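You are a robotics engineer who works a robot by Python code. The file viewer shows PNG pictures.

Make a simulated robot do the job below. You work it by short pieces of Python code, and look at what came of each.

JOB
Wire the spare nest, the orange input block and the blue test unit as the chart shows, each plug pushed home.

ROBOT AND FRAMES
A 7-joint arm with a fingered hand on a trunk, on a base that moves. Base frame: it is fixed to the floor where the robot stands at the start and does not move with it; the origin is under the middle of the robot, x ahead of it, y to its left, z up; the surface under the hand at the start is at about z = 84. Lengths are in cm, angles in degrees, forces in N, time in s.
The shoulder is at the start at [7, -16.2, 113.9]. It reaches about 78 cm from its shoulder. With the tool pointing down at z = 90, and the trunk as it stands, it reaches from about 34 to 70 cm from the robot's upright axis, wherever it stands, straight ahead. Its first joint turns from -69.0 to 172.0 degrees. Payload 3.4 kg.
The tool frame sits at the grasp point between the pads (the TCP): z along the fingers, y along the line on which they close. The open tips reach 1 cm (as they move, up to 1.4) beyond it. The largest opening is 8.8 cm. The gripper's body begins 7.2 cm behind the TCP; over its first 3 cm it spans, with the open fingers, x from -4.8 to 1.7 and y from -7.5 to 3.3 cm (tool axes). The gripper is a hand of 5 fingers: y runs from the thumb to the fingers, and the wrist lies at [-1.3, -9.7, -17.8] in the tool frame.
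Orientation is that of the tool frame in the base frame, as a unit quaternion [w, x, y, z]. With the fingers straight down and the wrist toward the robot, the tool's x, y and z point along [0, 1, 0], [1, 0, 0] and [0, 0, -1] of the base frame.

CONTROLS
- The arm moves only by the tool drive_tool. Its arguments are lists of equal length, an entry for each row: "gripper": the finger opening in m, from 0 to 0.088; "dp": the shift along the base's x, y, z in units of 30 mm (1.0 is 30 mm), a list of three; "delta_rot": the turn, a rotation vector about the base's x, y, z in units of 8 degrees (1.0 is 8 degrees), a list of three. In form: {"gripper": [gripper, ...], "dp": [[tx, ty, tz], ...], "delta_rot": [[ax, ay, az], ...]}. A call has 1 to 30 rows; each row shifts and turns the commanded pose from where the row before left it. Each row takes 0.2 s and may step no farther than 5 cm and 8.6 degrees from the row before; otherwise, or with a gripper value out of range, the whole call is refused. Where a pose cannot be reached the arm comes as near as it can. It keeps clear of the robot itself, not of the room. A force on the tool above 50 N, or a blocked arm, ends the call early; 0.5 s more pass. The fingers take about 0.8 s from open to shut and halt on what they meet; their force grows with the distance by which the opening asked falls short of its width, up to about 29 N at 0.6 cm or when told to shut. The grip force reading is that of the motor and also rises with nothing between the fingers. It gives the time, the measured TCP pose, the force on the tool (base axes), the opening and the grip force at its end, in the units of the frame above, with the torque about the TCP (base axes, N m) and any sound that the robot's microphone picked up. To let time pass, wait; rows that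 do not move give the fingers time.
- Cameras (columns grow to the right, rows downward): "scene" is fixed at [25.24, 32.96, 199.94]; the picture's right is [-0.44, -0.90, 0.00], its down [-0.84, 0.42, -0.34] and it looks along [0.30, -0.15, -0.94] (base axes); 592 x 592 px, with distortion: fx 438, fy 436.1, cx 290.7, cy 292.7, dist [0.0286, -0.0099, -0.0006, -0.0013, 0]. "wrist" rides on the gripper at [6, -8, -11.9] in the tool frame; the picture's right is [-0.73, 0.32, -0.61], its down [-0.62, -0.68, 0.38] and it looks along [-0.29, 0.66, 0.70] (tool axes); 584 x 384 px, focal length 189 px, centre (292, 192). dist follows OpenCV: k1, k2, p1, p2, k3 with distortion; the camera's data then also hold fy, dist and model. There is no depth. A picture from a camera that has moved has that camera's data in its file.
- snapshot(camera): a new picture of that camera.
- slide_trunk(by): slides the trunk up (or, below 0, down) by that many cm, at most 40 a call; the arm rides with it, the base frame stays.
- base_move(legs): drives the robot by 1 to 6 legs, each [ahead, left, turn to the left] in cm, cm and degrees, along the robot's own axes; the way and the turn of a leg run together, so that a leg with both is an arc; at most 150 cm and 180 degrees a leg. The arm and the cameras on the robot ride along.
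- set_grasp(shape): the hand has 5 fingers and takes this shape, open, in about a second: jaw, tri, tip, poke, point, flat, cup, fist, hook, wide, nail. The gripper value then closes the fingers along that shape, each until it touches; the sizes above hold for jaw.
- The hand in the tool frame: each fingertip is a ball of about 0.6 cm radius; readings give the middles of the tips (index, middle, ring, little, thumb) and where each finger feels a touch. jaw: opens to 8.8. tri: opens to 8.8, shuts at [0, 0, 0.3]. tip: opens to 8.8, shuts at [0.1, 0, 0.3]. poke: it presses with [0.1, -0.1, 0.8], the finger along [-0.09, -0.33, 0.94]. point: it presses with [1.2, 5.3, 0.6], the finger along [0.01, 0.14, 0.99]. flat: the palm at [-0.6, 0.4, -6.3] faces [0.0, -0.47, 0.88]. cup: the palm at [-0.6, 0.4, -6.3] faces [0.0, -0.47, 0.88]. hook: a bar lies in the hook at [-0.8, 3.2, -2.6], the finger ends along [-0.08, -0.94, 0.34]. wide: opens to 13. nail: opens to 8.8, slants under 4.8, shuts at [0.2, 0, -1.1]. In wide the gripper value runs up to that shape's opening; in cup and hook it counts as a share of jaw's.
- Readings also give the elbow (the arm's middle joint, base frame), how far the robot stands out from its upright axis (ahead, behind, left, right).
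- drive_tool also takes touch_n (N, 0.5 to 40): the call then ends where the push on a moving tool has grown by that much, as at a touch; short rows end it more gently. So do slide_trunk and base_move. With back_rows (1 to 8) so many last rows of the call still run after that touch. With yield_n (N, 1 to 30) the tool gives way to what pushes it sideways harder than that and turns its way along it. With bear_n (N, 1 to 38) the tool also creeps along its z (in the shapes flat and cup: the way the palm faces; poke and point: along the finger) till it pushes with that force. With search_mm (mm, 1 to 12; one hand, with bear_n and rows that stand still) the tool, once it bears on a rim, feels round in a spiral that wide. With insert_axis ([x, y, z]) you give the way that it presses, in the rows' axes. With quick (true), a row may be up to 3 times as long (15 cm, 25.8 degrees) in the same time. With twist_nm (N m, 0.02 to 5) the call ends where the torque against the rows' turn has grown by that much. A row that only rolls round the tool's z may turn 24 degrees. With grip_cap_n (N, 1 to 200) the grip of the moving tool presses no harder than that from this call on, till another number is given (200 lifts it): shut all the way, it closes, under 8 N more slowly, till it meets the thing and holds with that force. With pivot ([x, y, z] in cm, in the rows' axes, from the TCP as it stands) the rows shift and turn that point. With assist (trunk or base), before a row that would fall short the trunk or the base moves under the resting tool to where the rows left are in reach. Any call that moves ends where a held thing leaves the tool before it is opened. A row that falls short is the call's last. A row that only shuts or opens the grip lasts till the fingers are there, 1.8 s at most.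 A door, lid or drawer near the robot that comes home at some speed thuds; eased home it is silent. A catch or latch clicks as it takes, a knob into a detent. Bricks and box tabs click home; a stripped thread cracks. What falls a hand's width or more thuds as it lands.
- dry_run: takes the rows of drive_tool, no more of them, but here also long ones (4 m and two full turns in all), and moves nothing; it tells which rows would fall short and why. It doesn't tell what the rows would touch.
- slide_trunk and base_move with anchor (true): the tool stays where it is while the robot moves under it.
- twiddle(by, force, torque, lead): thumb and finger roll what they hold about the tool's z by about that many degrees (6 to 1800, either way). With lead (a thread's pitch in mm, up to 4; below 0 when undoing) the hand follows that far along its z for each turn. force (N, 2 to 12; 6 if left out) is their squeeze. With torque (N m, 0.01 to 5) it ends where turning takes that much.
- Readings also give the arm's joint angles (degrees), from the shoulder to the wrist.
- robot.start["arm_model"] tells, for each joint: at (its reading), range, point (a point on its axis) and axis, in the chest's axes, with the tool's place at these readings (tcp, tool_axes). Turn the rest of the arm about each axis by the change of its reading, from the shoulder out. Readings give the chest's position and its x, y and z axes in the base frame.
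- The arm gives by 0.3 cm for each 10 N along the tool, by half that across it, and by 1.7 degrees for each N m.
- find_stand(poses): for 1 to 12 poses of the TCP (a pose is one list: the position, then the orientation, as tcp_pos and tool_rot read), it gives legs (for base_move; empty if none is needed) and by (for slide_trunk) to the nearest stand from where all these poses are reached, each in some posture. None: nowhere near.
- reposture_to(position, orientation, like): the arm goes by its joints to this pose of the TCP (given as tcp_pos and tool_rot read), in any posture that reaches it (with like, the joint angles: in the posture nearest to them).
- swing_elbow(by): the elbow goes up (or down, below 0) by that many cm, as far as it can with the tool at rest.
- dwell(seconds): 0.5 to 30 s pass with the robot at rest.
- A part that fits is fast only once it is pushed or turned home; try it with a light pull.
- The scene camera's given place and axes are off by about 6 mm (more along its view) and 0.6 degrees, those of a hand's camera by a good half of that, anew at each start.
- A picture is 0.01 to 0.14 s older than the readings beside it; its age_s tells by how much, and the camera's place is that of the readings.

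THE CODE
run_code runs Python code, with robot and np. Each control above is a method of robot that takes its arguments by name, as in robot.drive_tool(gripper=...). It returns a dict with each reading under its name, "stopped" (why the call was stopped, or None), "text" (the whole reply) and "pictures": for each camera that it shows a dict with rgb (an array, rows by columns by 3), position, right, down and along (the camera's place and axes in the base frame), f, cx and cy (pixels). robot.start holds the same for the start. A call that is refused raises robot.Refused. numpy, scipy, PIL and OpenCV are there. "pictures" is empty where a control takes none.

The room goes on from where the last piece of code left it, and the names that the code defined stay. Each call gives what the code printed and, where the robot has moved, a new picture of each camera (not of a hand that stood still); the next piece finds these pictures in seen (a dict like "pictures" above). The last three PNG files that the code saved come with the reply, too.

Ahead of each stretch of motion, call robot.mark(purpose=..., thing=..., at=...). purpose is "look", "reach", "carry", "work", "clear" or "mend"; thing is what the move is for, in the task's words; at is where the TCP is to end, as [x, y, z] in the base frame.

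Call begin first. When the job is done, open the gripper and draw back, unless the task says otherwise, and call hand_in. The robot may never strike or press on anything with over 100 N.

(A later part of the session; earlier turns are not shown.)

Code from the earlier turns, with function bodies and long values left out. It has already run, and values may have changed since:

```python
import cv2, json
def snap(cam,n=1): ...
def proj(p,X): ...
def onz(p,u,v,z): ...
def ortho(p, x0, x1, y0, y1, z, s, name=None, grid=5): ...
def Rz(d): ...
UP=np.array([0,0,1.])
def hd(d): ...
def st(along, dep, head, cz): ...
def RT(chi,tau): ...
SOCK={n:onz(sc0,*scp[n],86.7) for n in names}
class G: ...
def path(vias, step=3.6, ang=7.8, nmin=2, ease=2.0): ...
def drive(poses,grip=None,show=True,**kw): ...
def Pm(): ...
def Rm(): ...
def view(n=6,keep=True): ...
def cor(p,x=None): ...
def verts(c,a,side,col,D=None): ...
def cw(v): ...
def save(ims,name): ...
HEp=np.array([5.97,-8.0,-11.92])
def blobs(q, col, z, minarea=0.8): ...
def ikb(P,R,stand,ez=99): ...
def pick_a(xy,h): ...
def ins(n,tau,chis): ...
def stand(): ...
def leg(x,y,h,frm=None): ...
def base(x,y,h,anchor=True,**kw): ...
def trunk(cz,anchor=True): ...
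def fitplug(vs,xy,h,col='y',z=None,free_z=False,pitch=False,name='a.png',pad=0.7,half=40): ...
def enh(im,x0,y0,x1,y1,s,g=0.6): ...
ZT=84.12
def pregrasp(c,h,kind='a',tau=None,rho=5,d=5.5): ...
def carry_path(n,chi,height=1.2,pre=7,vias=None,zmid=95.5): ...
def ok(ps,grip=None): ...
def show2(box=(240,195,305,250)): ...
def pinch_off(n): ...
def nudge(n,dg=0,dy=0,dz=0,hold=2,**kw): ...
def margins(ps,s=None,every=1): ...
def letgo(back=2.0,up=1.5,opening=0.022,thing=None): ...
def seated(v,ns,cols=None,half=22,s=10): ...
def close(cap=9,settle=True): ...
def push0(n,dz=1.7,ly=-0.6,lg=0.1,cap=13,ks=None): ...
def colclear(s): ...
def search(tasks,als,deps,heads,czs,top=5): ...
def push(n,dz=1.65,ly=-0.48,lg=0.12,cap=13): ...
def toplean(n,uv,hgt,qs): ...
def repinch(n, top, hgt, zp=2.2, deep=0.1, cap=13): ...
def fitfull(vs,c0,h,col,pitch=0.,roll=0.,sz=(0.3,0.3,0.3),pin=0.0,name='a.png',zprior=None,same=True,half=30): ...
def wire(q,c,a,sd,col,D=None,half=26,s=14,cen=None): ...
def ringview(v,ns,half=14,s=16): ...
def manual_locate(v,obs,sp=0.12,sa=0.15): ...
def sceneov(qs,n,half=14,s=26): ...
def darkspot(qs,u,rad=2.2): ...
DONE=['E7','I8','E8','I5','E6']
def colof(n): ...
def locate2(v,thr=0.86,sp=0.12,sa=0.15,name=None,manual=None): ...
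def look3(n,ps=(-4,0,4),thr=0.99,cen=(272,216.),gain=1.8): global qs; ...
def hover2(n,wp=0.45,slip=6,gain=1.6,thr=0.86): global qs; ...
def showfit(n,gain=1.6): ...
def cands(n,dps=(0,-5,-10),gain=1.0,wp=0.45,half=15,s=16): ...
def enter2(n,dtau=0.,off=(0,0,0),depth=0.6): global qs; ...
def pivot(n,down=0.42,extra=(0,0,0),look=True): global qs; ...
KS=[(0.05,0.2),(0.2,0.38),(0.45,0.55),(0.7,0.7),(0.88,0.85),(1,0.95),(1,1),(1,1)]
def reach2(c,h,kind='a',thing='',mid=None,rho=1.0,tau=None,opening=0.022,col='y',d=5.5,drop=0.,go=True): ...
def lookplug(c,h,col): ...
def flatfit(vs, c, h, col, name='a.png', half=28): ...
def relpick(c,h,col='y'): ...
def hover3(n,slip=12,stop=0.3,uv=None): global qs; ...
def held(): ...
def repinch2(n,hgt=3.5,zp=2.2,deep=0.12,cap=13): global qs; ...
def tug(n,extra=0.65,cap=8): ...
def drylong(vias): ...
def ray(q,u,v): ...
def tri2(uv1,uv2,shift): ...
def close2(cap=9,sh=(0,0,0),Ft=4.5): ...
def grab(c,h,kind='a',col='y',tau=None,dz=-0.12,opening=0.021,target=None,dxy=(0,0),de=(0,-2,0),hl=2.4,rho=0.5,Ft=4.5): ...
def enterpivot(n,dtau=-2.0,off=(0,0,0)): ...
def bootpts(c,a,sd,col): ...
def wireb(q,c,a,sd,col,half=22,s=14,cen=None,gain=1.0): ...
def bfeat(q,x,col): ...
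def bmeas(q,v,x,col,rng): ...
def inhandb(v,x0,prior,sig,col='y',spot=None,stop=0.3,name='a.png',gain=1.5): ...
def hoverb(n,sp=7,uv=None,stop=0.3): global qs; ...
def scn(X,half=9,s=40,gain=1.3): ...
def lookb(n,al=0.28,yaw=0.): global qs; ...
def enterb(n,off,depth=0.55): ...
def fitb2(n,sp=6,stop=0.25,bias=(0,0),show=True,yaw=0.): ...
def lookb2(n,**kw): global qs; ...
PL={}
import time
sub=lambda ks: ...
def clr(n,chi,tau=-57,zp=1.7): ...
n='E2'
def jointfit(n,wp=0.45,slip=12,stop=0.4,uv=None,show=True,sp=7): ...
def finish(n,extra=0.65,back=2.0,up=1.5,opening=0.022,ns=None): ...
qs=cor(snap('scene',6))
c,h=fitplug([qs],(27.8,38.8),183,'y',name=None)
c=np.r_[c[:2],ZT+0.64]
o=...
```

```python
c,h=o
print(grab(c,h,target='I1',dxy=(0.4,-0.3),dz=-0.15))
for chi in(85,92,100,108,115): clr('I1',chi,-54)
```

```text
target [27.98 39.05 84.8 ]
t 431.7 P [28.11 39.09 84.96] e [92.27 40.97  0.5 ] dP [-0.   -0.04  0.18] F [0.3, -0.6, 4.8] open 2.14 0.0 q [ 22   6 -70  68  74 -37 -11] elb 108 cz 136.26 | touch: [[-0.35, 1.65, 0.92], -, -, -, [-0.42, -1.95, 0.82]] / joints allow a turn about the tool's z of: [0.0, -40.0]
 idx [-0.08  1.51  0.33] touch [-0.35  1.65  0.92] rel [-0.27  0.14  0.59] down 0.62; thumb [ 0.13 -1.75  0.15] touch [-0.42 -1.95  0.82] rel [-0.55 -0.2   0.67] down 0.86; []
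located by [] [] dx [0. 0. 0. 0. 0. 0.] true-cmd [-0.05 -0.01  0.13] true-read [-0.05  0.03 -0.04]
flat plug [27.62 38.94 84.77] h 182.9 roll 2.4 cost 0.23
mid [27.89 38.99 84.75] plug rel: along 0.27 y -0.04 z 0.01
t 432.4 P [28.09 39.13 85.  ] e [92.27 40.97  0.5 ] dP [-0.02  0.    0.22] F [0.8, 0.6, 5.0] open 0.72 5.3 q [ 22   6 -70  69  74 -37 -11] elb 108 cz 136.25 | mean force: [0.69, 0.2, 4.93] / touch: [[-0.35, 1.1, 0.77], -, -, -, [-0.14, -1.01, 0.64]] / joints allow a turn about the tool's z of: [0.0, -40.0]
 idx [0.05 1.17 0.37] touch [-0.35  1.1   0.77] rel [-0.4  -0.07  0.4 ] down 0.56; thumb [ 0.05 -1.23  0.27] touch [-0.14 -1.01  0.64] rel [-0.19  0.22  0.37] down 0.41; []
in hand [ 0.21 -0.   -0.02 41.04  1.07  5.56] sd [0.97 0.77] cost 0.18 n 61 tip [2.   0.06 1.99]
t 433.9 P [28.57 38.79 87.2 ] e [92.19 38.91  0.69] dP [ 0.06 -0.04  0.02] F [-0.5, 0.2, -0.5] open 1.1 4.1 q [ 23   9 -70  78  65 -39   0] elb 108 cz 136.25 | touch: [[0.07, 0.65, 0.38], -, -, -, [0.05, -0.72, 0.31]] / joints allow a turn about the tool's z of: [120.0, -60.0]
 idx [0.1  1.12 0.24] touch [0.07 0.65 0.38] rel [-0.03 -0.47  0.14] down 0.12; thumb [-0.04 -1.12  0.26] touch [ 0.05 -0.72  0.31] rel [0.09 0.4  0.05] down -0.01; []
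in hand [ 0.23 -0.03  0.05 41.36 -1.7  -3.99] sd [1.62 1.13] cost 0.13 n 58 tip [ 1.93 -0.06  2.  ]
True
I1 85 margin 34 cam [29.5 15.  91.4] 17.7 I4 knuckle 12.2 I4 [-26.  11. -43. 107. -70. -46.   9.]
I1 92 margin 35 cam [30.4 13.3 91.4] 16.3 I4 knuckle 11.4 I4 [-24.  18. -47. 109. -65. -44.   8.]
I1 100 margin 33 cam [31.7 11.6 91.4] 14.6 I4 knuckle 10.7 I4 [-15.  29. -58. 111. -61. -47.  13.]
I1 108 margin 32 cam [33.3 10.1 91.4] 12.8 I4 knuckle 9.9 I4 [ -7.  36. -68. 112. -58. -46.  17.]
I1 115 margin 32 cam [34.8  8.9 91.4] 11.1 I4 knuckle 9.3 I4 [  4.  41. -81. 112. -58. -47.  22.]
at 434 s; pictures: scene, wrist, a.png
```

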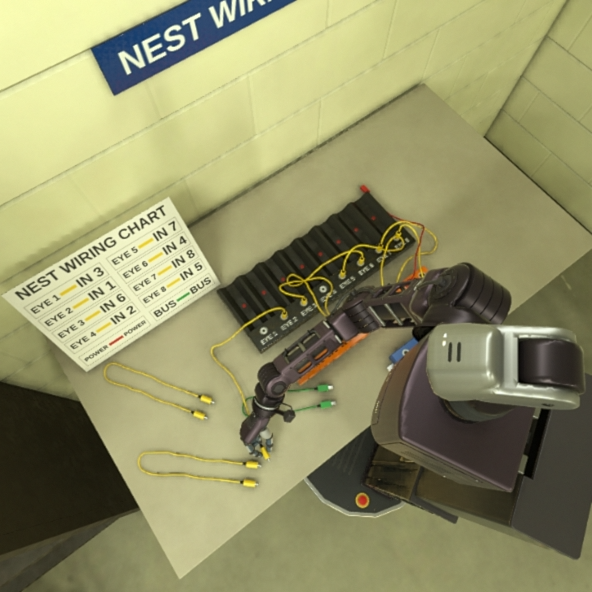

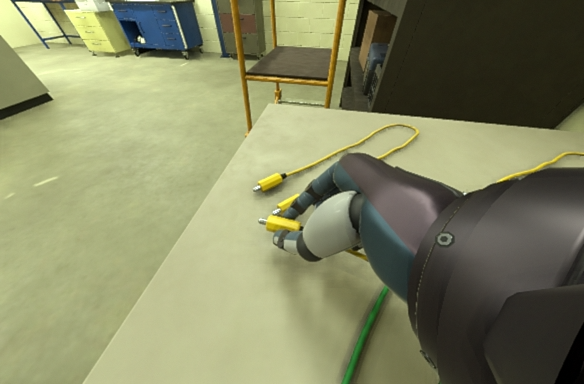

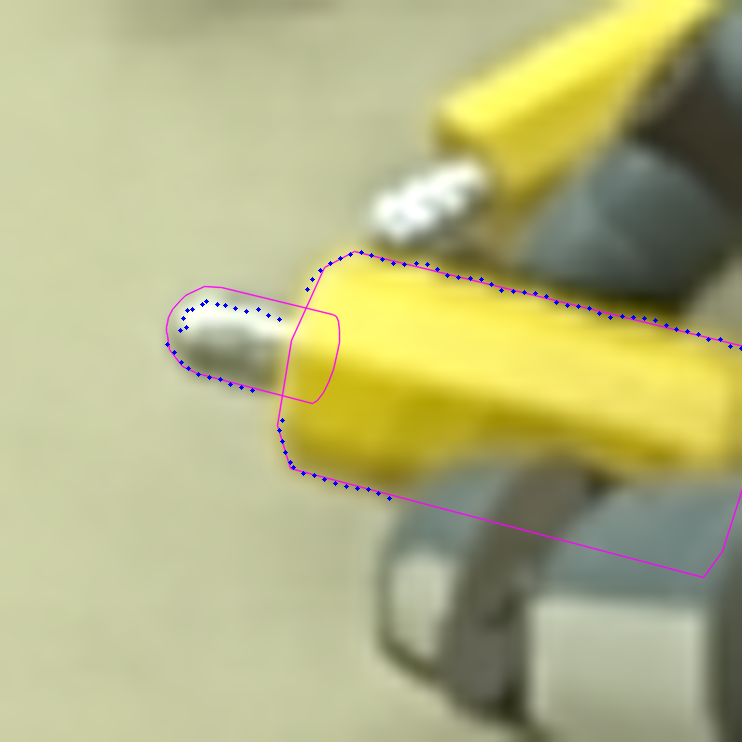

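```python
n='I1'; G.nospot=False
ps=carry_path(n,110,height=1.1,pre=8,vias=lambda P0,e0,Ph,ei:[(np.array([32,35,92.5]),e0+(ei-e0)*0.25),(np.array([39,26.5,95.]),e0+(ei-e0)*0.7)])
print(margins(ps).round(), np.array([(P+R@HEp)[2] for P,R in ps]).round(1))
if ok(ps,0):
    drive(ps,0.0); print(held())
    if held(): hover3(n,slip=6)
```

```text
[36. 39. 41. 38. 33. 28. 22. 14. 14. 15. 15. 16. 20. 25. 29.] [101.1 102.8 104.5 105.5 105.8 105.8 105.5 104.9 103.9 102.7 101.1  99.1  96.6  93.9  92.4]
15 rows: every row is in reach
t 437.9 P [43.11 21.76 91.11] e [109.99 -56.86  -1.37] dP [-0.05  0.04  0.07] F [0.2, 0.0, 0.3] open 1.11 4.4 q [  9  40 -89 115 -60 -59  25] elb 111 cz 136.13 | touch: [[-0.07, 0.65, 0.39], -, -, -, [0.14, -0.64, 0.29]] / joints allow a turn about the tool's z of: [100.0, -60.0]
True
located by ['I1', 'I2', 'I3'] ['E2'] dx [-0.02  0.08 -0.11 -0.05  0.02  0.02] true-cmd [-0.07 -0.14  0.06] true-read [-0.02 -0.18 -0.01]
in hand [ 0.25 -0.1   0.15 39.07  3.58 12.51] sd [1.73 1.12] cost 0.41 n 60 tip [2.03 0.12 2.01]
in hand [ 0.25 -0.1   0.15 38.58  3.34 12.49] sd [1.76 1.09] cost 0.41 n 60 tip [2.05 0.11 1.99]
in hand [ 0.26 -0.1   0.16 38.48  3.25 12.49] sd [1.78 1.1 ] cost 0.40 n 60 tip [2.05 0.11 2.  ]
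in hand [ 0.26 -0.1   0.16 38.66  3.34 12.49] sd [1.79 1.17] cost 0.41 n 60 tip [2.04 0.12 2.  ]
in hand [ 0.25 -0.1   0.15 38.93  3.53 12.51] sd [1.74 1.11] cost 0.41 n 60 tip [2.04 0.12 2.01]
joint [ 0.25 -0.07  0.15 36.96  1.31 12.18] spot [299.94 362.06] res [-0.23  0.15] sd 2.270689717463472
top seen-model px [-0.24  0.15]
tip-socket [0.03 0.05 1.07] lean [2.54 3.81] camera z 92.4
at 438 s; pictures: scene, wrist, a.png
```

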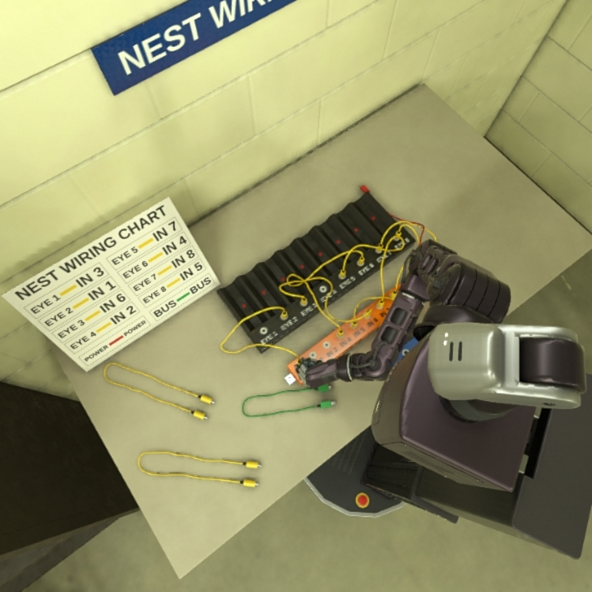

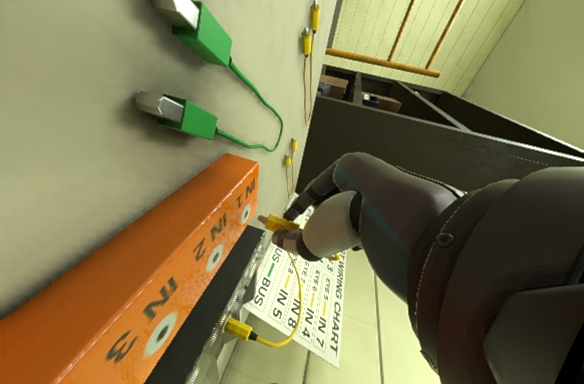

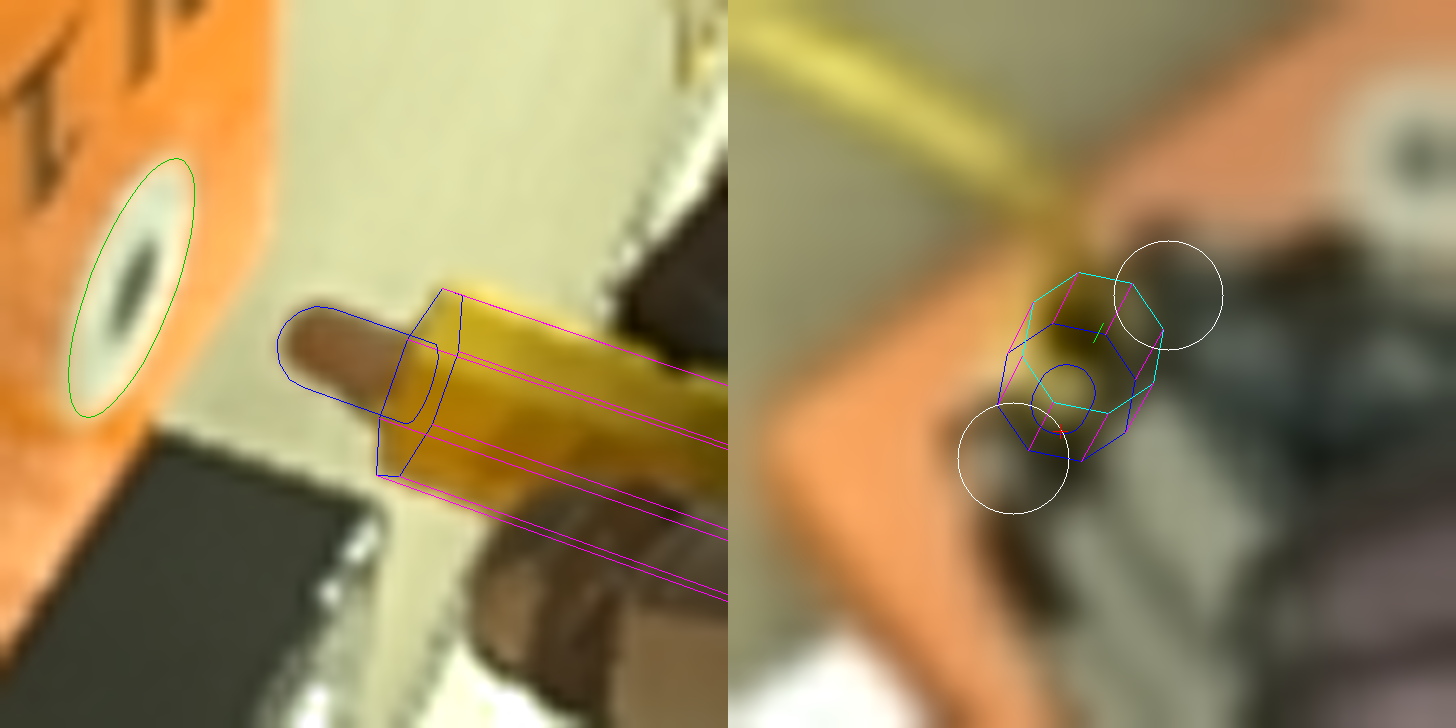

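```python
GV=[view(10)]; locate2(GV[0]); save([enh(GV[0]['rgb'],120,0,250,150,8,0.9)],'c.png')
G.thing='yellow lead plug into IN 1'
print(enterpivot(n,dtau=1.0))
```

```text
located by ['I1', 'I2', 'I3'] ['E2'] dx [-0.02  0.08 -0.11 -0.04  0.02  0.02] true-cmd [-0.07 -0.14  0.06] true-read [-0.02 -0.18 -0.01]
t 440.3 P [43.2  21.8  89.93] e [110.03 -55.82  -1.4 ] dP [0. 0. 0.] F [0.0, 0.2, 1.0] open 1.14 5.4 q [  9  40 -89 112 -60 -58  28] elb 111 cz 136.12 | touch: [[0.05, 0.69, 0.37], -, -, -, [0.13, -0.68, 0.23]] / joints allow a turn about the tool's z of: [100.0, -130.0] / stopped in row 9: the force on the tool changed by as much as was asked; the commanded pose now lies on the row's line, as far along as the tool got
STOPPED: stopped in row 9: the force on the tool changed by as much as was asked; the commanded pose now lies on the row's line, as far along as the tool got
 idx [0.08 1.03 0.32] touch [0.05 0.69 0.37] rel [-0.03 -0.34  0.05] down 0.01; thumb [ 0.17 -1.11  0.23] touch [ 0.13 -0.68  0.23] rel [-0.04  0.43  0.  ] down -0.04; []
tip at [ 0.07  0.08 -0.12]
pinch-socket: g -0.18 y -0.06 z 2.44 force g 0.1 y 0.2 z 1.0
located by ['I2', 'I3'] ['E2'] dx [-0.    0.09 -0.13  0.03  0.04 -0.  ] true-cmd [-0.09 -0.24 -0.08] true-read [-0.09 -0.24 -0.08]
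joint [ 0.2  -0.08  0.15 34.62 -1.16  1.7 ] spot [299.81 362.69] res [-0.05  0.2 ] sd 2.4948824643261482
top seen-model px [-0.05  0.2 ]
tip-socket [-0.03 -0.17 -0.18] lean [0.2  0.51] camera z 91.4
axis at pinch [-0.04 -0.2   2.38]
t 441.9 P [43.13 21.8  89.61] e [110.03 -55.82  -1.4 ] dP [-0.11 -0.2   0.1 ] F [-0.6, 0.2, 3.5] open 0.93 9.9 q [  9  39 -89 112 -60 -57  28] elb 111 cz 136.13 | touch: [[-0.04, 0.67, 0.38], -, -, -, [-0.06, -0.75, 0.33]] / joints allow a turn about the tool's z of: [100.0, -70.0]
 idx [0.08 1.03 0.32] touch [-0.04  0.67  0.38] rel [-0.12 -0.36  0.06] down -0.06; thumb [-0.06 -1.03  0.18] touch [-0.06 -0.75  0.33] rel [0.   0.28 0.15] down 0.08; []
located by ['I2'] ['E2'] dx [-0.05  0.06 -0.01  0.03 -0.01 -0.01] true-cmd [ 0.05 -0.16 -0.02] true-read [ 0.16  0.04 -0.12]
pinch-socket: g 0.05 y 0.15 z 2.13 force g -0.5 y 0.4 z 3.5
joint [ 0.15 -0.12  0.13 41.42 -1.75 -0.77] spot [299.69 362.94] res [ 0.71 -0.04] sd 2.38237472092124
top seen-model px [ 0.72 -0.05]
tip-socket [ 0.47  0.19 -0.35] lean [6.91 2.34] camera z 91.0
True
at 442 s; pictures: scene, wrist, c.png, a.png
```

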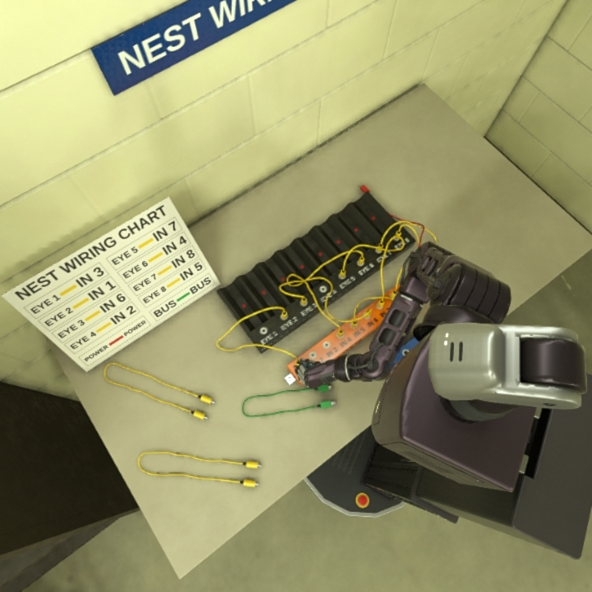

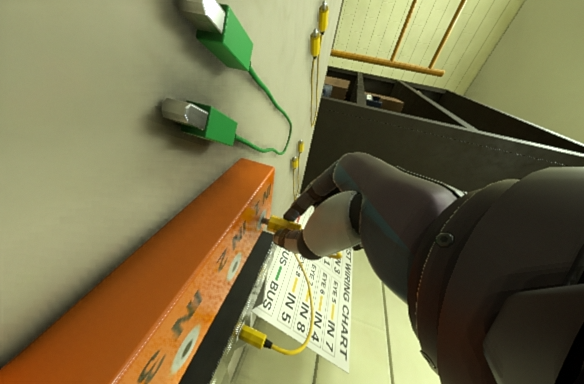

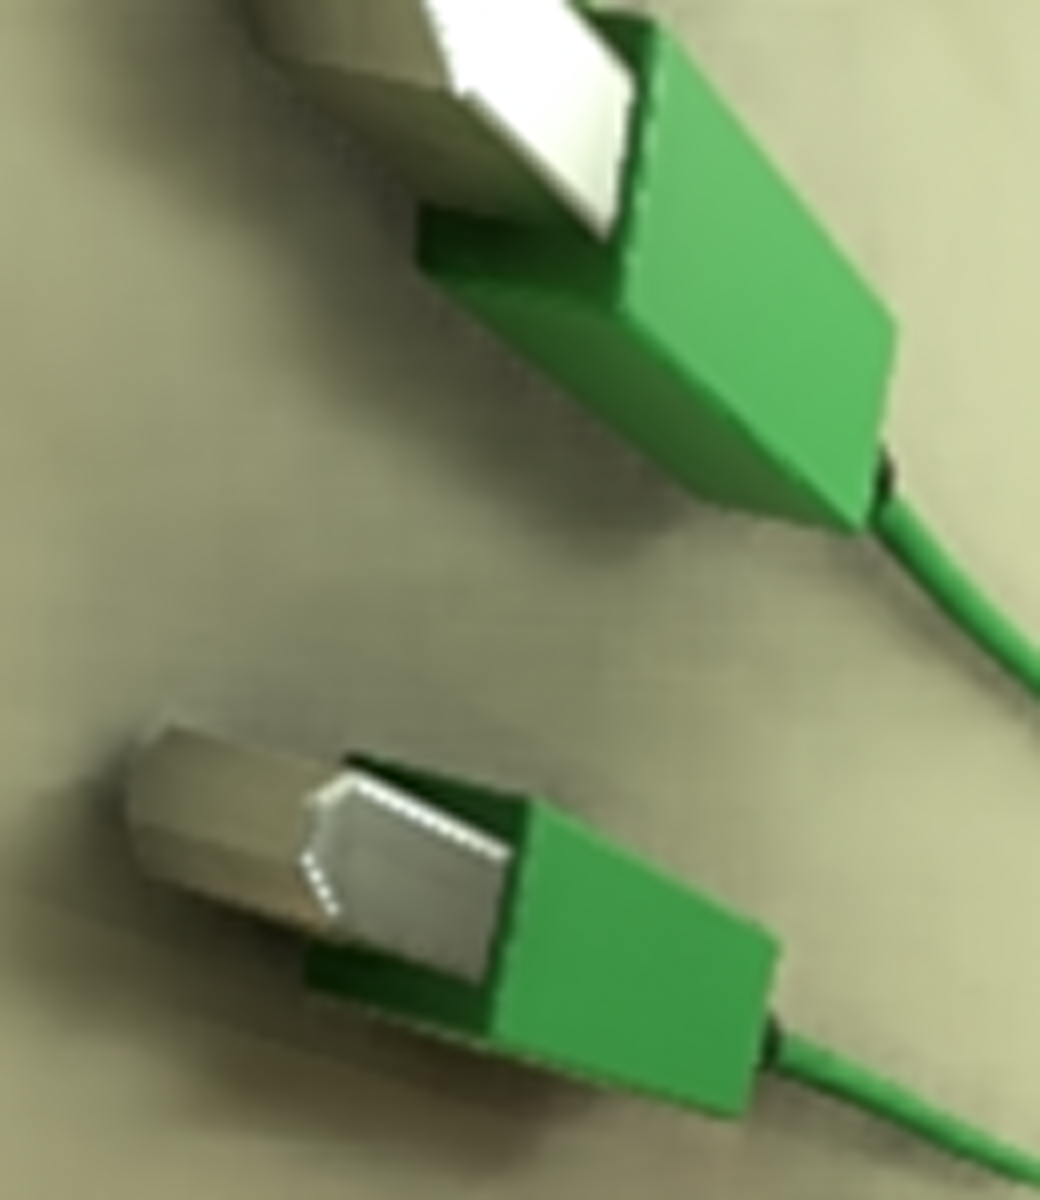

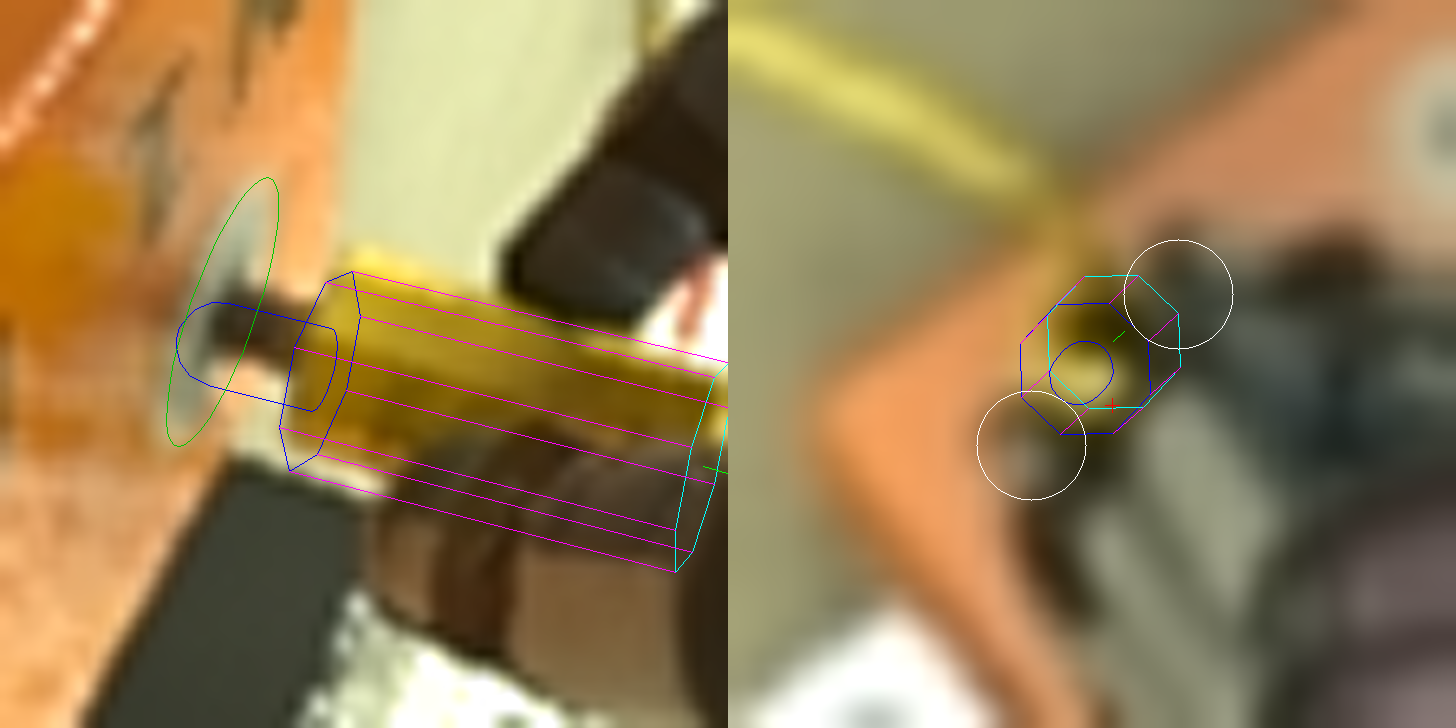

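```python
w=view(10); G.w=w; locate2(w,thr=0.7); GV.append(w); G.bias=G.Pt-Pm(); pinch_off(n); print(w['obs'])
a=G.Rt.T@(-UP); pr=np.array([0.2,-0.03,0.08,np.degrees(np.arctan2(a[2],a[0])),np.degrees(np.arcsin(a[1])),8]); print(pr)
im=enh(w['rgb'],245,198,305,248,16,0.8)
q=cw(w); im2=im.copy(); t=np.linspace(0,2*np.pi,40)
for r_ in(0.33,0.92): cv2.polylines(im2,[np.round((proj(q,SOCK[n]+r_*np.c_[np.cos(t),np.sin(t),0*t])-[245,198])*16).astype(np.int32)],True,(0,200,0),1)
V=verts(SOCK[n]+[0,0,0.7+1.325],-UP,hd(110),'y'); cv2.polylines(im2,[cv2.convexHull(np.round((proj(q,V)-[245,198])*16).astype(np.int32))],True,(255,0,255),1)
save([im,im2],'a.png'); save(ringview(w,['I1','I2','I3']) or [],'b.png') if False else None
```

```text
located by ['I2'] ['E2'] dx [-0.05  0.06 -0.01  0.02 -0.01 -0.01] true-cmd [ 0.05 -0.16 -0.02] true-read [ 0.16  0.04 -0.12]
pinch-socket: g 0.05 y 0.15 z 2.13 force g -0.5 y 0.4 z 3.5
{'I2': array([234.35, 266.19])}
[ 0.2  -0.03  0.08 34.11 -1.6   8.  ]
at 442 s; pictures: a.png
```

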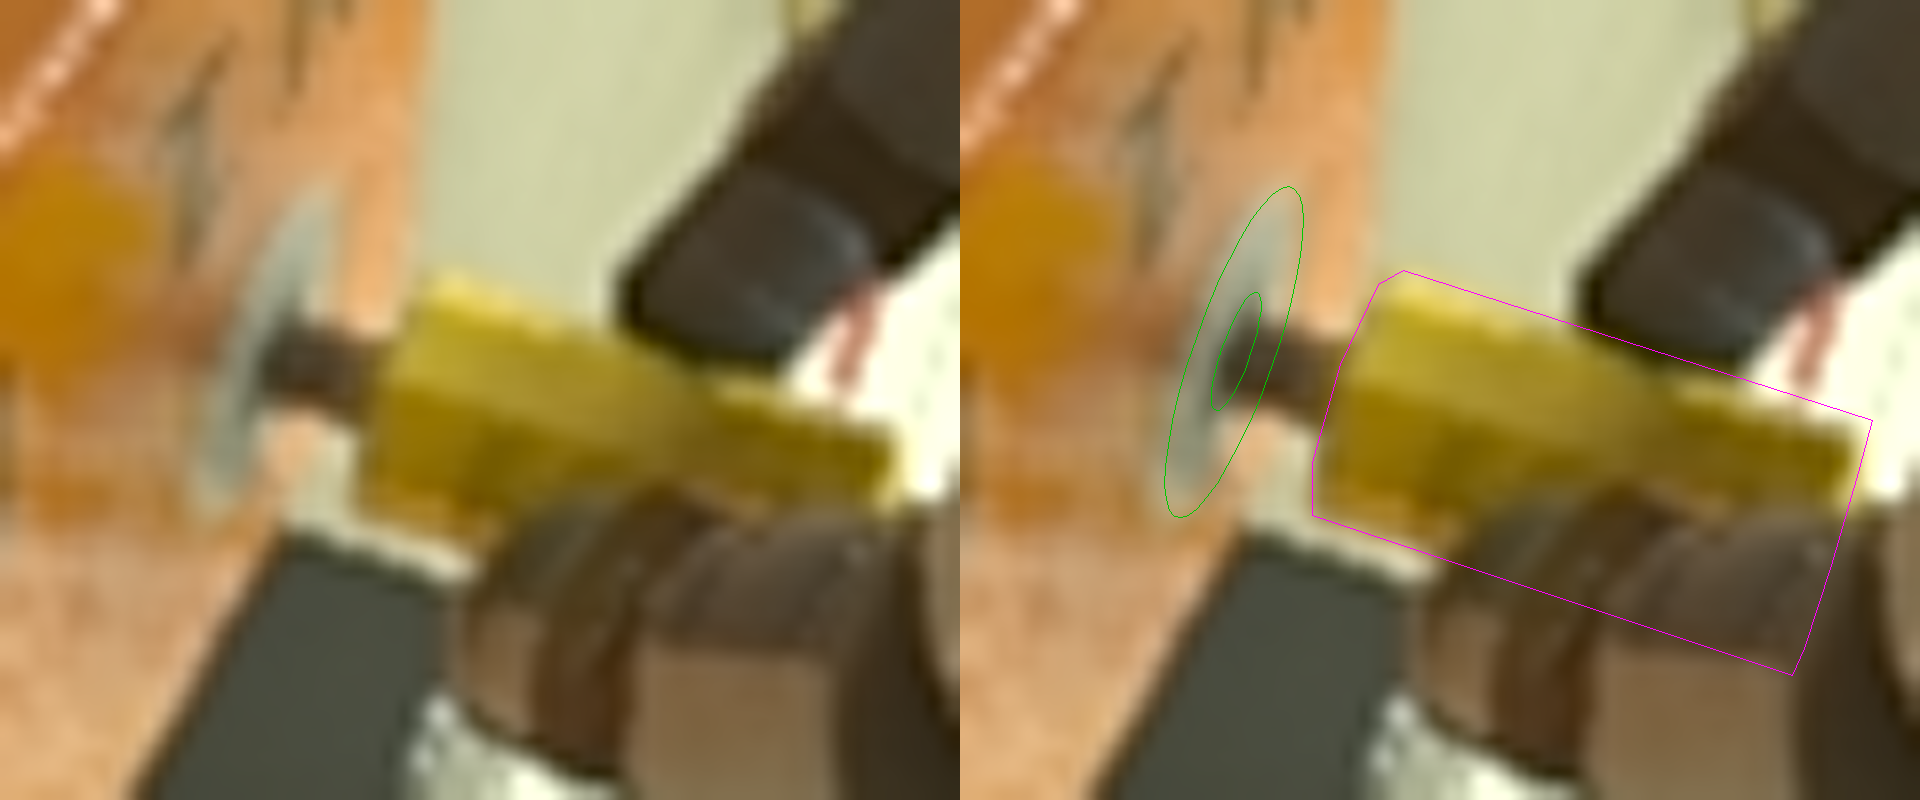

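```python
print('top from scene',onz(qs,299.69,362.94,SOCK[n][2]+3.7)-SOCK[n])
r=push0(n,dz=1.3,ly=-0.45,lg=0.0,cap=13,ks=KS); print(G.snap); show2()
if G.snap: print(finish(n,extra=0.55))
```

```text
top from scene [-0.1  -0.14  3.7 ]
t 443.5 P [43.16 21.71 88.62] e [110.21 -56.08  -1.92] dP [-0.23  0.14  0.41] F [-1.3, 1.5, 11.9] open 1.03 12.6 q [  8  39 -89 109 -63 -56  31] elb 111 cz 136.24 | touch: [[-0.01, 0.82, 0.44], -, -, -, [-0.18, -0.51, 0.15]] / joints allow a turn about the tool's z of: [100.0, -130.0] / heard: snap
 idx [-0.03  1.16  0.34] touch [-0.01  0.82  0.44] rel [ 0.02 -0.34  0.1 ] down 0.08; thumb [-0.04 -0.92  0.27] touch [-0.18 -0.51  0.15] rel [-0.14  0.41 -0.12] down -0.20; []
pinch-socket: g 0.12 y 0.18 z 1.15 force g -0.7 y 1.9 z 11.9
True
t 444.6 P [43.23 21.7  89.  ] e [110.13 -55.82  -1.35] dP [-0.1  -0.03 -0.17] F [-2.0, 1.5, -2.3] open 1.04 7.9 q [  8  39 -88 110 -61 -56  29] elb 111 cz 136.14 | mean force: [-1.65, 1.78, -1.6] / touch: [[0.08, 0.7, 0.37], -, -, -, [0.21, -0.56, 0.29]] / joints allow a turn about the tool's z of: [100.0, -70.0]
pinch-socket: g -0.03 y 0.02 z 1.38 force g -0.9 y 2.2 z -1.6
PULL TOO LIGHT OR PLUG FREE
False
at 445 s; pictures: scene, wrist, b.png
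```

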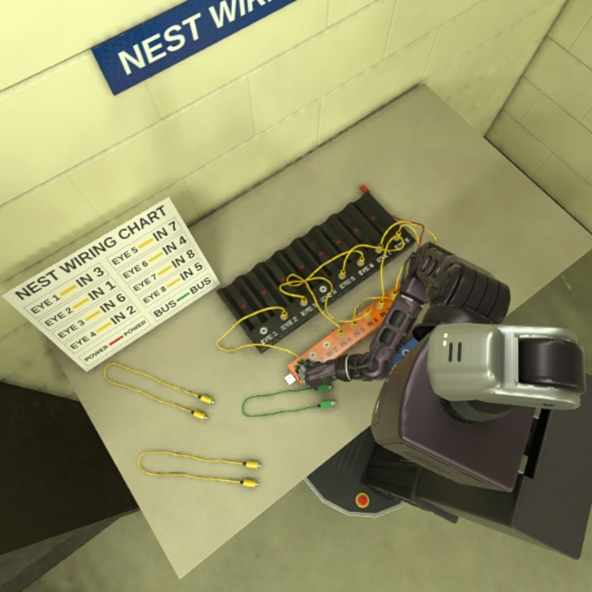

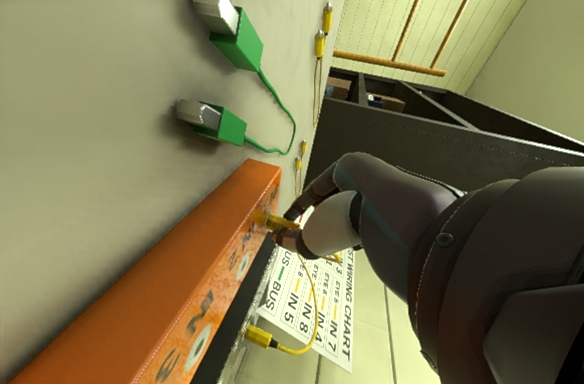

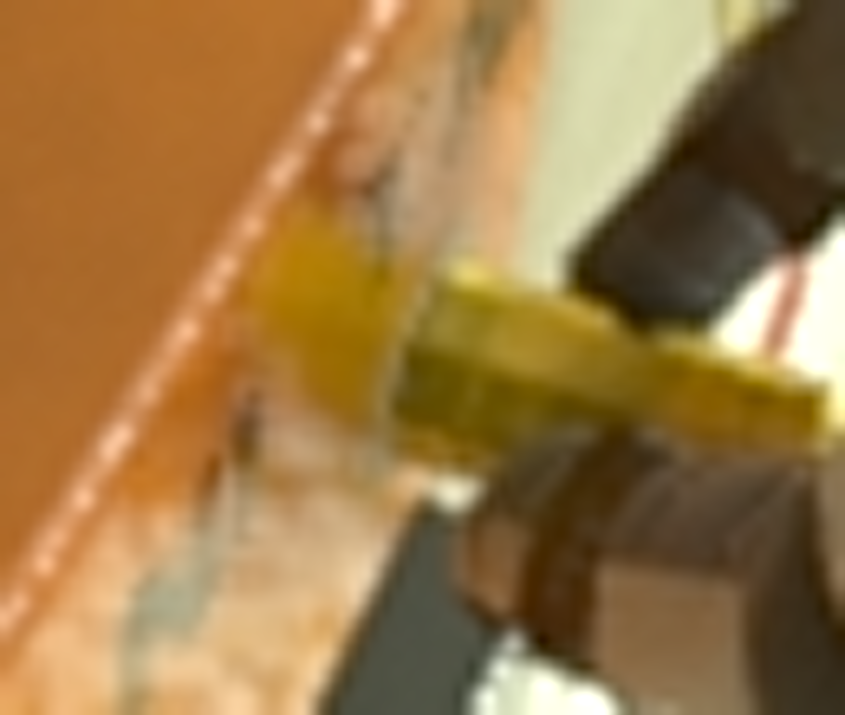

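```python
r=nudge(n,dy=0.12,dz=0.2,hold=3); show2(); F=r.get('mean force',r['wrist_force'])[2]
if F<-2.5:
    DONE.append(n); letgo(2.0,1.5,0.022); w=view(6); GV.append(w); locate2(w); save(seated(w,[n],half=18,s=12),'a.png')
T={k:pick_a(*v) for k,v in PL.items()}
T.update(E1=ins('E1',-55,[85,100,115,125]),E4=ins('E4',-55,[125]),I2=ins('I2',-55,[100,108]),I3=ins('I3',-55,[100,108]))
search(sub(['L2a','L2b','L1a','L1b','E1','E4','I2','I3']),[15,20,25,30,35,40],[3,6,10,14,20],[20,35,50,65,80,95],[128,136,142],top=6)
search(sub(['L2a','L2b','E1','I3']),[15,20,25,30,35,40],[3,6,10,14,20],[20,35,50,65,80,95],[128,136,142],top=4)
search(sub(['L1a','L1b','E4','I2']),[15,20,25,30,35,40],[3,6,10,14,20],[20,35,50,65,80,95],[128,136,142],top=4)
```

```text
t 445.7 P [43.3  21.8  89.17] e [110.03 -55.82  -1.4 ] dP [ 0.01 -0.05 -0.2 ] F [-1.5, 0.3, -3.6] open 0.86 8.2 q [  8  39 -88 111 -61 -57  29] elb 111 cz 136.14 | mean force: [-1.15, 0.35, -3.91] / touch: [[0.14, 0.65, 0.44], -, -, -, [0.21, -0.66, 0.24]] / joints allow a turn about the tool's z of: [100.0, -70.0]
 idx [0.12 1.01 0.27] touch [0.14 0.65 0.44] rel [ 0.02 -0.36  0.17] down 0.12; thumb [ 0.3  -1.09  0.3 ] touch [ 0.21 -0.66  0.24] rel [-0.09  0.43 -0.06] down -0.12; []
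pinch-socket: g 0.13 y 0.06 z 1.50 force g -1.0 y 0.7 z -3.9
t 448.2 P [41.74 21.32 91.94] e [109.98 -55.85  -1.55] dP [-0.01  0.07 -0.05] F [-0.6, 0.5, -0.4] open 2.1 0.0 q [  7  40 -89 118 -60 -60  23] elb 111 cz 136.19 | joints allow a turn about the tool's z of: [90.0, -50.0]
located by ['I2', 'I3'] ['E2', 'I1'] dx [-0.04 -0.05 -0.05  0.09  0.02  0.01] true-cmd [-0.06 -0.27 -0.06] true-read [-0.05 -0.34 -0.01]
[  8.  35.   6.  35. 128.] [ 11.5  33.4  35.  128. ] {'L2a': 8, 'L2b': 10, 'L1a': 28, 'L1b': 30, 'E1': 34, 'E4': 8, 'I2': 13, 'I3': 10}
[  6.  35.   3.  35. 128.] [ 14.5  33.9  35.  128. ] {'L2a': 14, 'L2b': 16, 'L1a': 29, 'L1b': 30, 'E1': 28, 'E4': 5, 'I2': 14, 'I3': 8}
[  3.  30.   3.  35. 128.] [ 15.3  29.   35.  128. ] {'L2a': 11, 'L2b': 13, 'L1a': 29, 'L1b': 30, 'E1': 27, 'E4': 3, 'I2': 20, 'I3': 14}
[  3.  35.   3.  35. 136.] [ 14.5  33.9  35.  136. ] {'L2a': 5, 'L2b': 8, 'L1a': 29, 'L1b': 30, 'E1': 45, 'E4': 3, 'I2': 24, 'I3': 18}
[  3.  30.   6.  35. 128.] [ 12.4  28.5  35.  128. ] {'L2a': 4, 'L2b': 6, 'L1a': 28, 'L1b': 29, 'E1': 32, 'E4': 3, 'I2': 20, 'I3': 16}
[  0.  30.  10.  50. 128.] [  8.4  27.8  50.  128. ] {'L2a': 3, 'L2b': 6, 'L1a': 30, 'L1b': 32, 'E1': 27, 'E4': 3, 'I2': 7, 'I3': 0}
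[ 12.  30.   3.  35. 128.] [ 15.3  29.   35.  128. ] {'L2a': 11, 'L2b': 13, 'E1': 27, 'I3': 14}
[  9.  35.   3.  35. 128.] [ 14.5  33.9  35.  128. ] {'L2a': 14, 'L2b': 16, 'E1': 28, 'I3': 8}
[  8.  35.   6.  35. 128.] [ 11.5  33.4  35.  128. ] {'L2a': 8, 'L2b': 10, 'E1': 34, 'I3': 10}
[  6.  35.   3.  35. 136.] [ 14.5  33.9  35.  136. ] {'L2a': 5, 'L2b': 8, 'E1': 45, 'I3': 18}
[ 17.  30.  10.  35. 128.] [  8.4  27.8  35.  128. ] {'L1a': 24, 'L1b': 26, 'E4': 16, 'I2': 22}
[ 15.  30.  14.  35. 128.] [  4.5  27.1  35.  128. ] {'L1a': 20, 'L1b': 22, 'E4': 15, 'I2': 25}
[ 15.  25.  10.  50. 136.] [  9.3  22.9  50.  136. ] {'L1a': 24, 'L1b': 25, 'E4': 14, 'I2': 23}
[ 15.  30.   3.  35. 136.] [ 15.3  29.   35.  136. ] {'L1a': 28, 'L1b': 24, 'E4': 14, 'I2': 28}
at 448 s; pictures: scene, wrist, b.png, a.png
```

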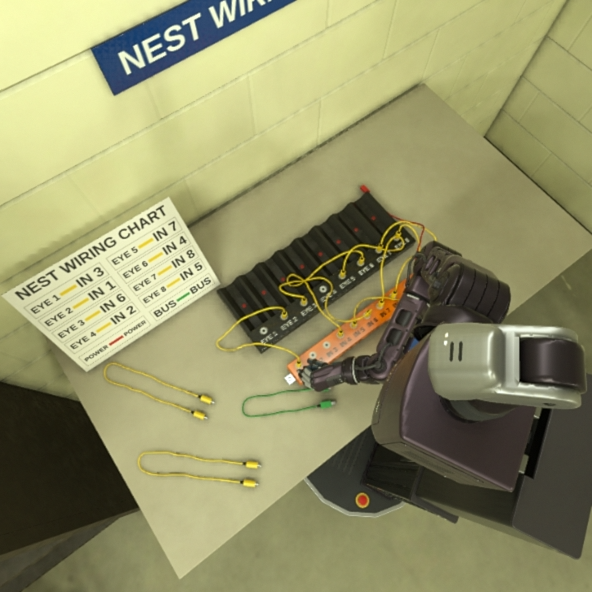

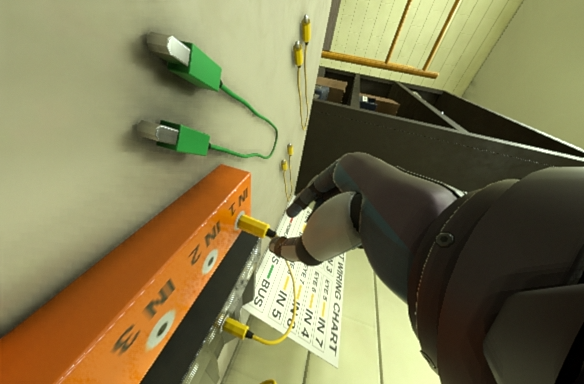

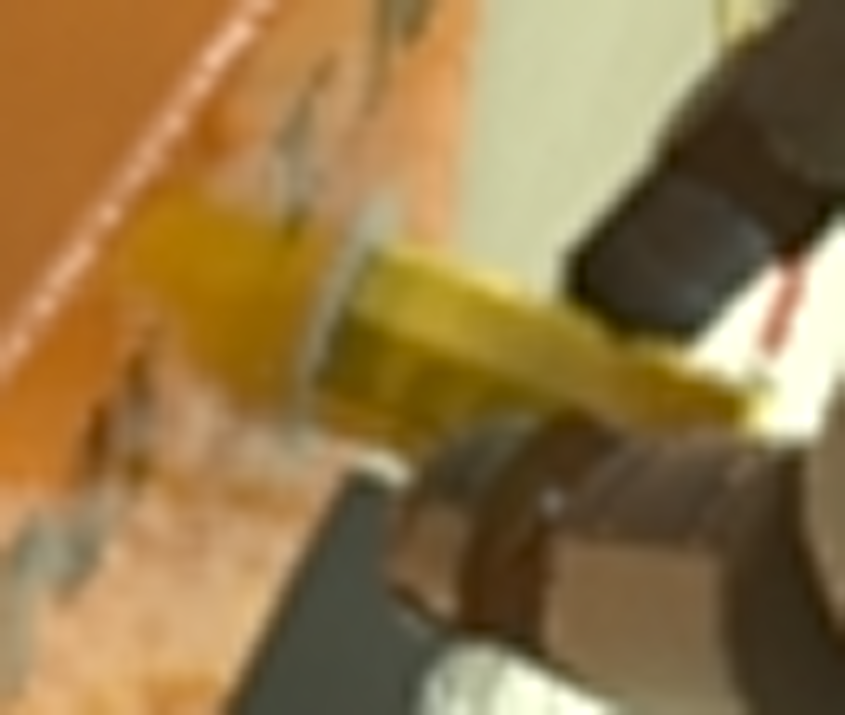

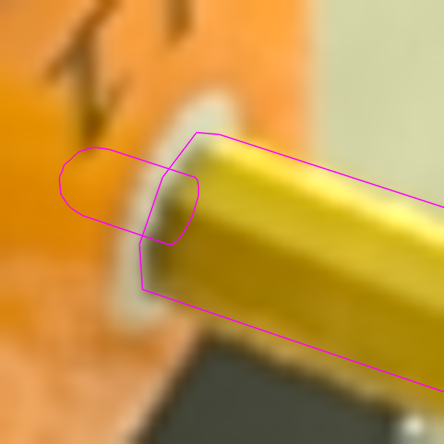

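```python
T={k:[(np.r_[v[0],85.2],RT(v[1]-90,39))] for k,v in PL.items()}
T.update(E1=ins('E1',-54,[110,118,125]),E4=ins('E4',-54,[125]),I2=ins('I2',-54,[100,108]),I3=ins('I3',-54,[100,108]))
def search2(ks,als,deps,heads,czs,top=6):
    out=[]
    for al in als:
        for dep in deps:
            for hh in heads:
                c,l=colclear(st(al,dep,hh,0))
                if c<3.5 or l<4: continue
                M=np.array([[max(ikb(P,R,st(al,dep,hh,cz))[0] for P,R in T[k]) for k in ks] for cz in czs])
                out.append((M.max(0).min(),M.min(1).max(),al,dep,hh,M))
    for key in(0,1):
        out.sort(key=lambda o:-o[key])
        for o in out[:top]: print(np.round(o[:5]),np.round(st(*o[2:5],0)[:2],1),{k:(int(o[5][:,i].max()),czs[o[5][:,i].argmax()]) for i,k in enumerate(ks)} if key==0 else (czs[o[5].min(1).argmax()],o[5][o[5].min(1).argmax()].round()))
        print()
t0=time.time()
search2(['L2a','L2b','L1a','L1b','E1','E4','I2','I3'],[24,28,32,36,40],[0,2,4,7],[10,18,26,34,42],[120,126,132,138]); print(time.time()-t0)
```

```text
[16. 13. 32.  2. 26.] [16.  31.2] {'L2a': (15, 120), 'L2b': (18, 120), 'L1a': (30, 120), 'L1b': (28, 120), 'E1': (48, 138), 'E4': (17, 132), 'I2': (38, 138), 'I3': (32, 138)}
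[14. 12. 28.  4. 34.] [14.7 26.9] {'L2a': (14, 120), 'L2b': (16, 120), 'L1a': (30, 120), 'L1b': (31, 120), 'E1': (47, 138), 'E4': (21, 132), 'I2': (34, 138), 'I3': (31, 138)}
[14. 12. 32.  4. 34.] [14.  30.8] {'L2a': (15, 126), 'L2b': (17, 120), 'L1a': (31, 120), 'L1b': (33, 120), 'E1': (47, 138), 'E4': (14, 132), 'I2': (32, 138), 'I3': (25, 138)}
[12.  5. 28.  7. 42.] [11.7 26.4] {'L2a': (12, 120), 'L2b': (13, 120), 'L1a': (30, 132), 'L1b': (33, 120), 'E1': (50, 138), 'E4': (17, 132), 'I2': (29, 138), 'I3': (25, 138)}
[11.  7. 32.  4. 26.] [14.  30.8] {'L2a': (11, 120), 'L2b': (13, 120), 'L1a': (28, 120), 'L1b': (29, 120), 'E1': (47, 138), 'E4': (17, 132), 'I2': (41, 138), 'I3': (34, 138)}
[11. -3. 24.  4. 34.] [15.4 22.9] {'L2a': (11, 120), 'L2b': (12, 120), 'L1a': (30, 120), 'L1b': (15, 120), 'E1': (47, 138), 'E4': (27, 132), 'I2': (37, 138), 'I3': (34, 138)}

[16. 13. 32.  2. 26.] [16.  31.2] (126, array([14., 16., 29., 27., 25., 13., 14., 23.]))
[14. 12. 28.  4. 34.] [14.7 26.9] (126, array([12., 14., 30., 30., 24., 18., 13., 14.]))
[14. 12. 32.  4. 34.] [14.  30.8] (126, array([15., 18., 31., 32., 27., 12., 14., 12.]))
[10.  9. 32.  7. 34.] [11.  30.3] (126, array([ 9., 11., 28., 30., 32., 10., 11., 15.]))
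[10.  8. 32.  7. 42.] [11.  30.3] (132, array([ 8., 12., 31., 33., 42., 10., 20., 14.]))
[ 8.  8. 36.  7. 26.] [10.4 34.2] (120, array([ 8., 11., 27., 29., 28., 10., 13., 16.]))

9.506040573120117
at 448 s; pictures: none, as the robot has not moved
```

```python
qs=cor(snap('scene',8))
c,h=fitplug([qs],(46.8,47),-137,'y',name=None); c=np.r_[c[:2],ZT+0.64]; h=h%360
L2b=fitplug([qs],(43.9,50),-137,'y',name=None); L1a=fitplug([qs],(27.2,42.9),-122,'y',name=None); L1b=fitplug([qs],(23.7,45.2),-124,'y',name=None)
S1=st(30.5,3.5,32,127.5); print(np.round(S1,1),colclear(S1))
def viastand(P,e,S):
    s=stand(); dh=s[2]-S[2]; return Rz(dh)@(np.asarray(P)-[S[0],S[1],S[3]])+[s[0],s[1],s[3]],np.asarray(e)+[dh,0,0]
Pp,ep=pregrasp(c,h,'a',39,1.0,5.5); Pc,ec=viastand(Pp,ep,S1); print(Pp,ep,Pc,ec)
e0=G.e.copy(); ps=path([(np.array([40.2,21,97.]),e0+(ec-e0)*0.15),(np.array([44,25,100.5]),e0+(ec-e0)*0.6),(Pc,ec)])
print(margins(ps).round(), np.array([(P+R@HEp)[2] for P,R in ps]).round(1)); ok(ps,0.022); print(leg(*S1[:3]))
```

```text
plug [46.62 46.9  84.76] heading -136.3 pitch 0.0 rms 0.35
plug [43.79 49.98 84.76] heading -137.7 pitch -0.0 rms 0.35
plug [27.09 42.82 84.76] heading -123.1 pitch 0.0 rms 0.38
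plug [23.57 45.1  84.76] heading -123.7 pitch 0.0 rms 0.36
[ 14.8  29.4  32.  127.5] (np.float64(5.1204012675606565), np.float64(8.561539317570912))
[49.36 49.67 89.23] [133.69  39.     1.  ] [49.63 30.82 97.92] [139.74  39.     1.  ]
[22. 14.  7.  4.  3.  4.  8. 15. 22. 31. 37. 32. 21. 12.  7.] [ 95.1  98.7 102.1 104.6 106.9 108.8 110.5 111.8 112.6 113.1 113.3 113.  112.3 111.5 111.1]
15 rows: every row is in reach
[10.730670686018026, 19.832045369992716, -6.046846353041957]
at 448 s; pictures: scene, wrist
```

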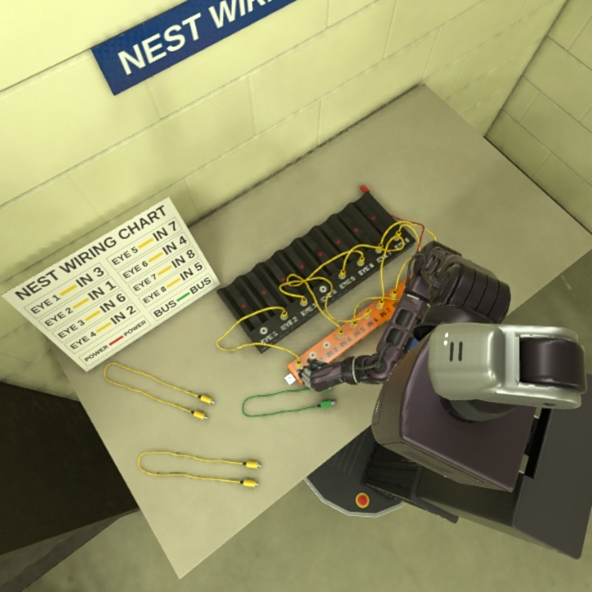

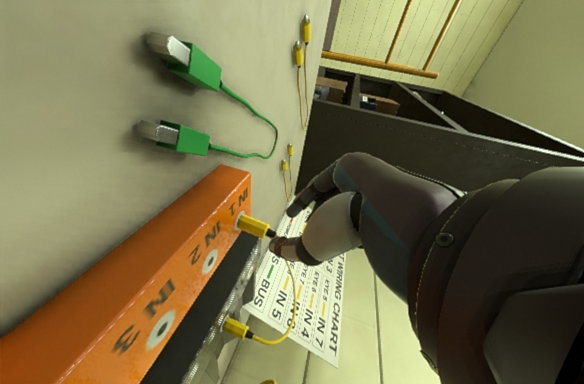

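```python
G.thing='yellow lead for EYE 1 - IN 3'; G.col='y'
ps=path([(np.array([41.0,21,96.5]),e0+(ec-e0)*0.18),(np.array([45.5,25.5,100.]),e0+(ec-e0)*0.62),(Pc,ec)])
print(margins(ps).round())
if ok(ps,0.022):
    robot.mark(purpose='reach',thing=G.thing,at=c.tolist())
    r=drive(ps,0.022)
    if not r['stopped']:
        r=base(*S1[:3],anchor=False)
        if not r['stopped']:
            trunk(S1[3],anchor=False); o=lookplug(c,h,'y'); print(o)
```

```text
[23. 16.  9.  6.  5.  7. 11. 17. 25. 34. 36. 31. 21. 12.  7.]
15 rows: every row is in reach
t 452.3 P [49.59 30.81 97.94] e [139.82  38.79   0.95] dP [-0.04 -0.01  0.02] F [0.0, -0.6, 0.5] open 2.1 0.0 q [  66   15 -100   53  131  -80  -63] elb 124 cz 136.32 | joints allow a turn about the tool's z of: [150.0, 0.0]
t 454.2 P [49.14 49.13 97.89] e [133.59  39.15   0.73] dP [0. 0. 0.] F [0.3, 0.3, 0.6] open 2.1 0.0 q [  66   15 -100   53  131  -81  -63] elb 123 cz 136.43 | 
stand [ 14.8  29.2  31.9 136.4] [14.93, 29.61, 31.8] None
t 455.8 P [49.05 49.46 89.1 ] e [133.67  39.23   0.81] dP [0. 0. 0.] F [0.0, 0.6, 0.4] open 2.1 0.0 q [  66   15 -100   53  131  -81  -63] elb 114 cz 127.46 | 
None
located by [] [] dx [0. 0. 0. 0. 0. 0.] true-cmd [ 0.1  -0.02 -0.1 ] true-read [ 0.1  -0.02 -0.1 ]
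plug [46.67 46.9  84.76] heading 222.0 pitch 0.0 rms 0.34
flat plug [46.77 46.95 84.8 ] h 222.7 roll 12.2 cost 0.25
(array([46.77, 46.95, 84.76]), np.float64(222.66170092348412))
at 456 s; pictures: scene, wrist, a.png
```

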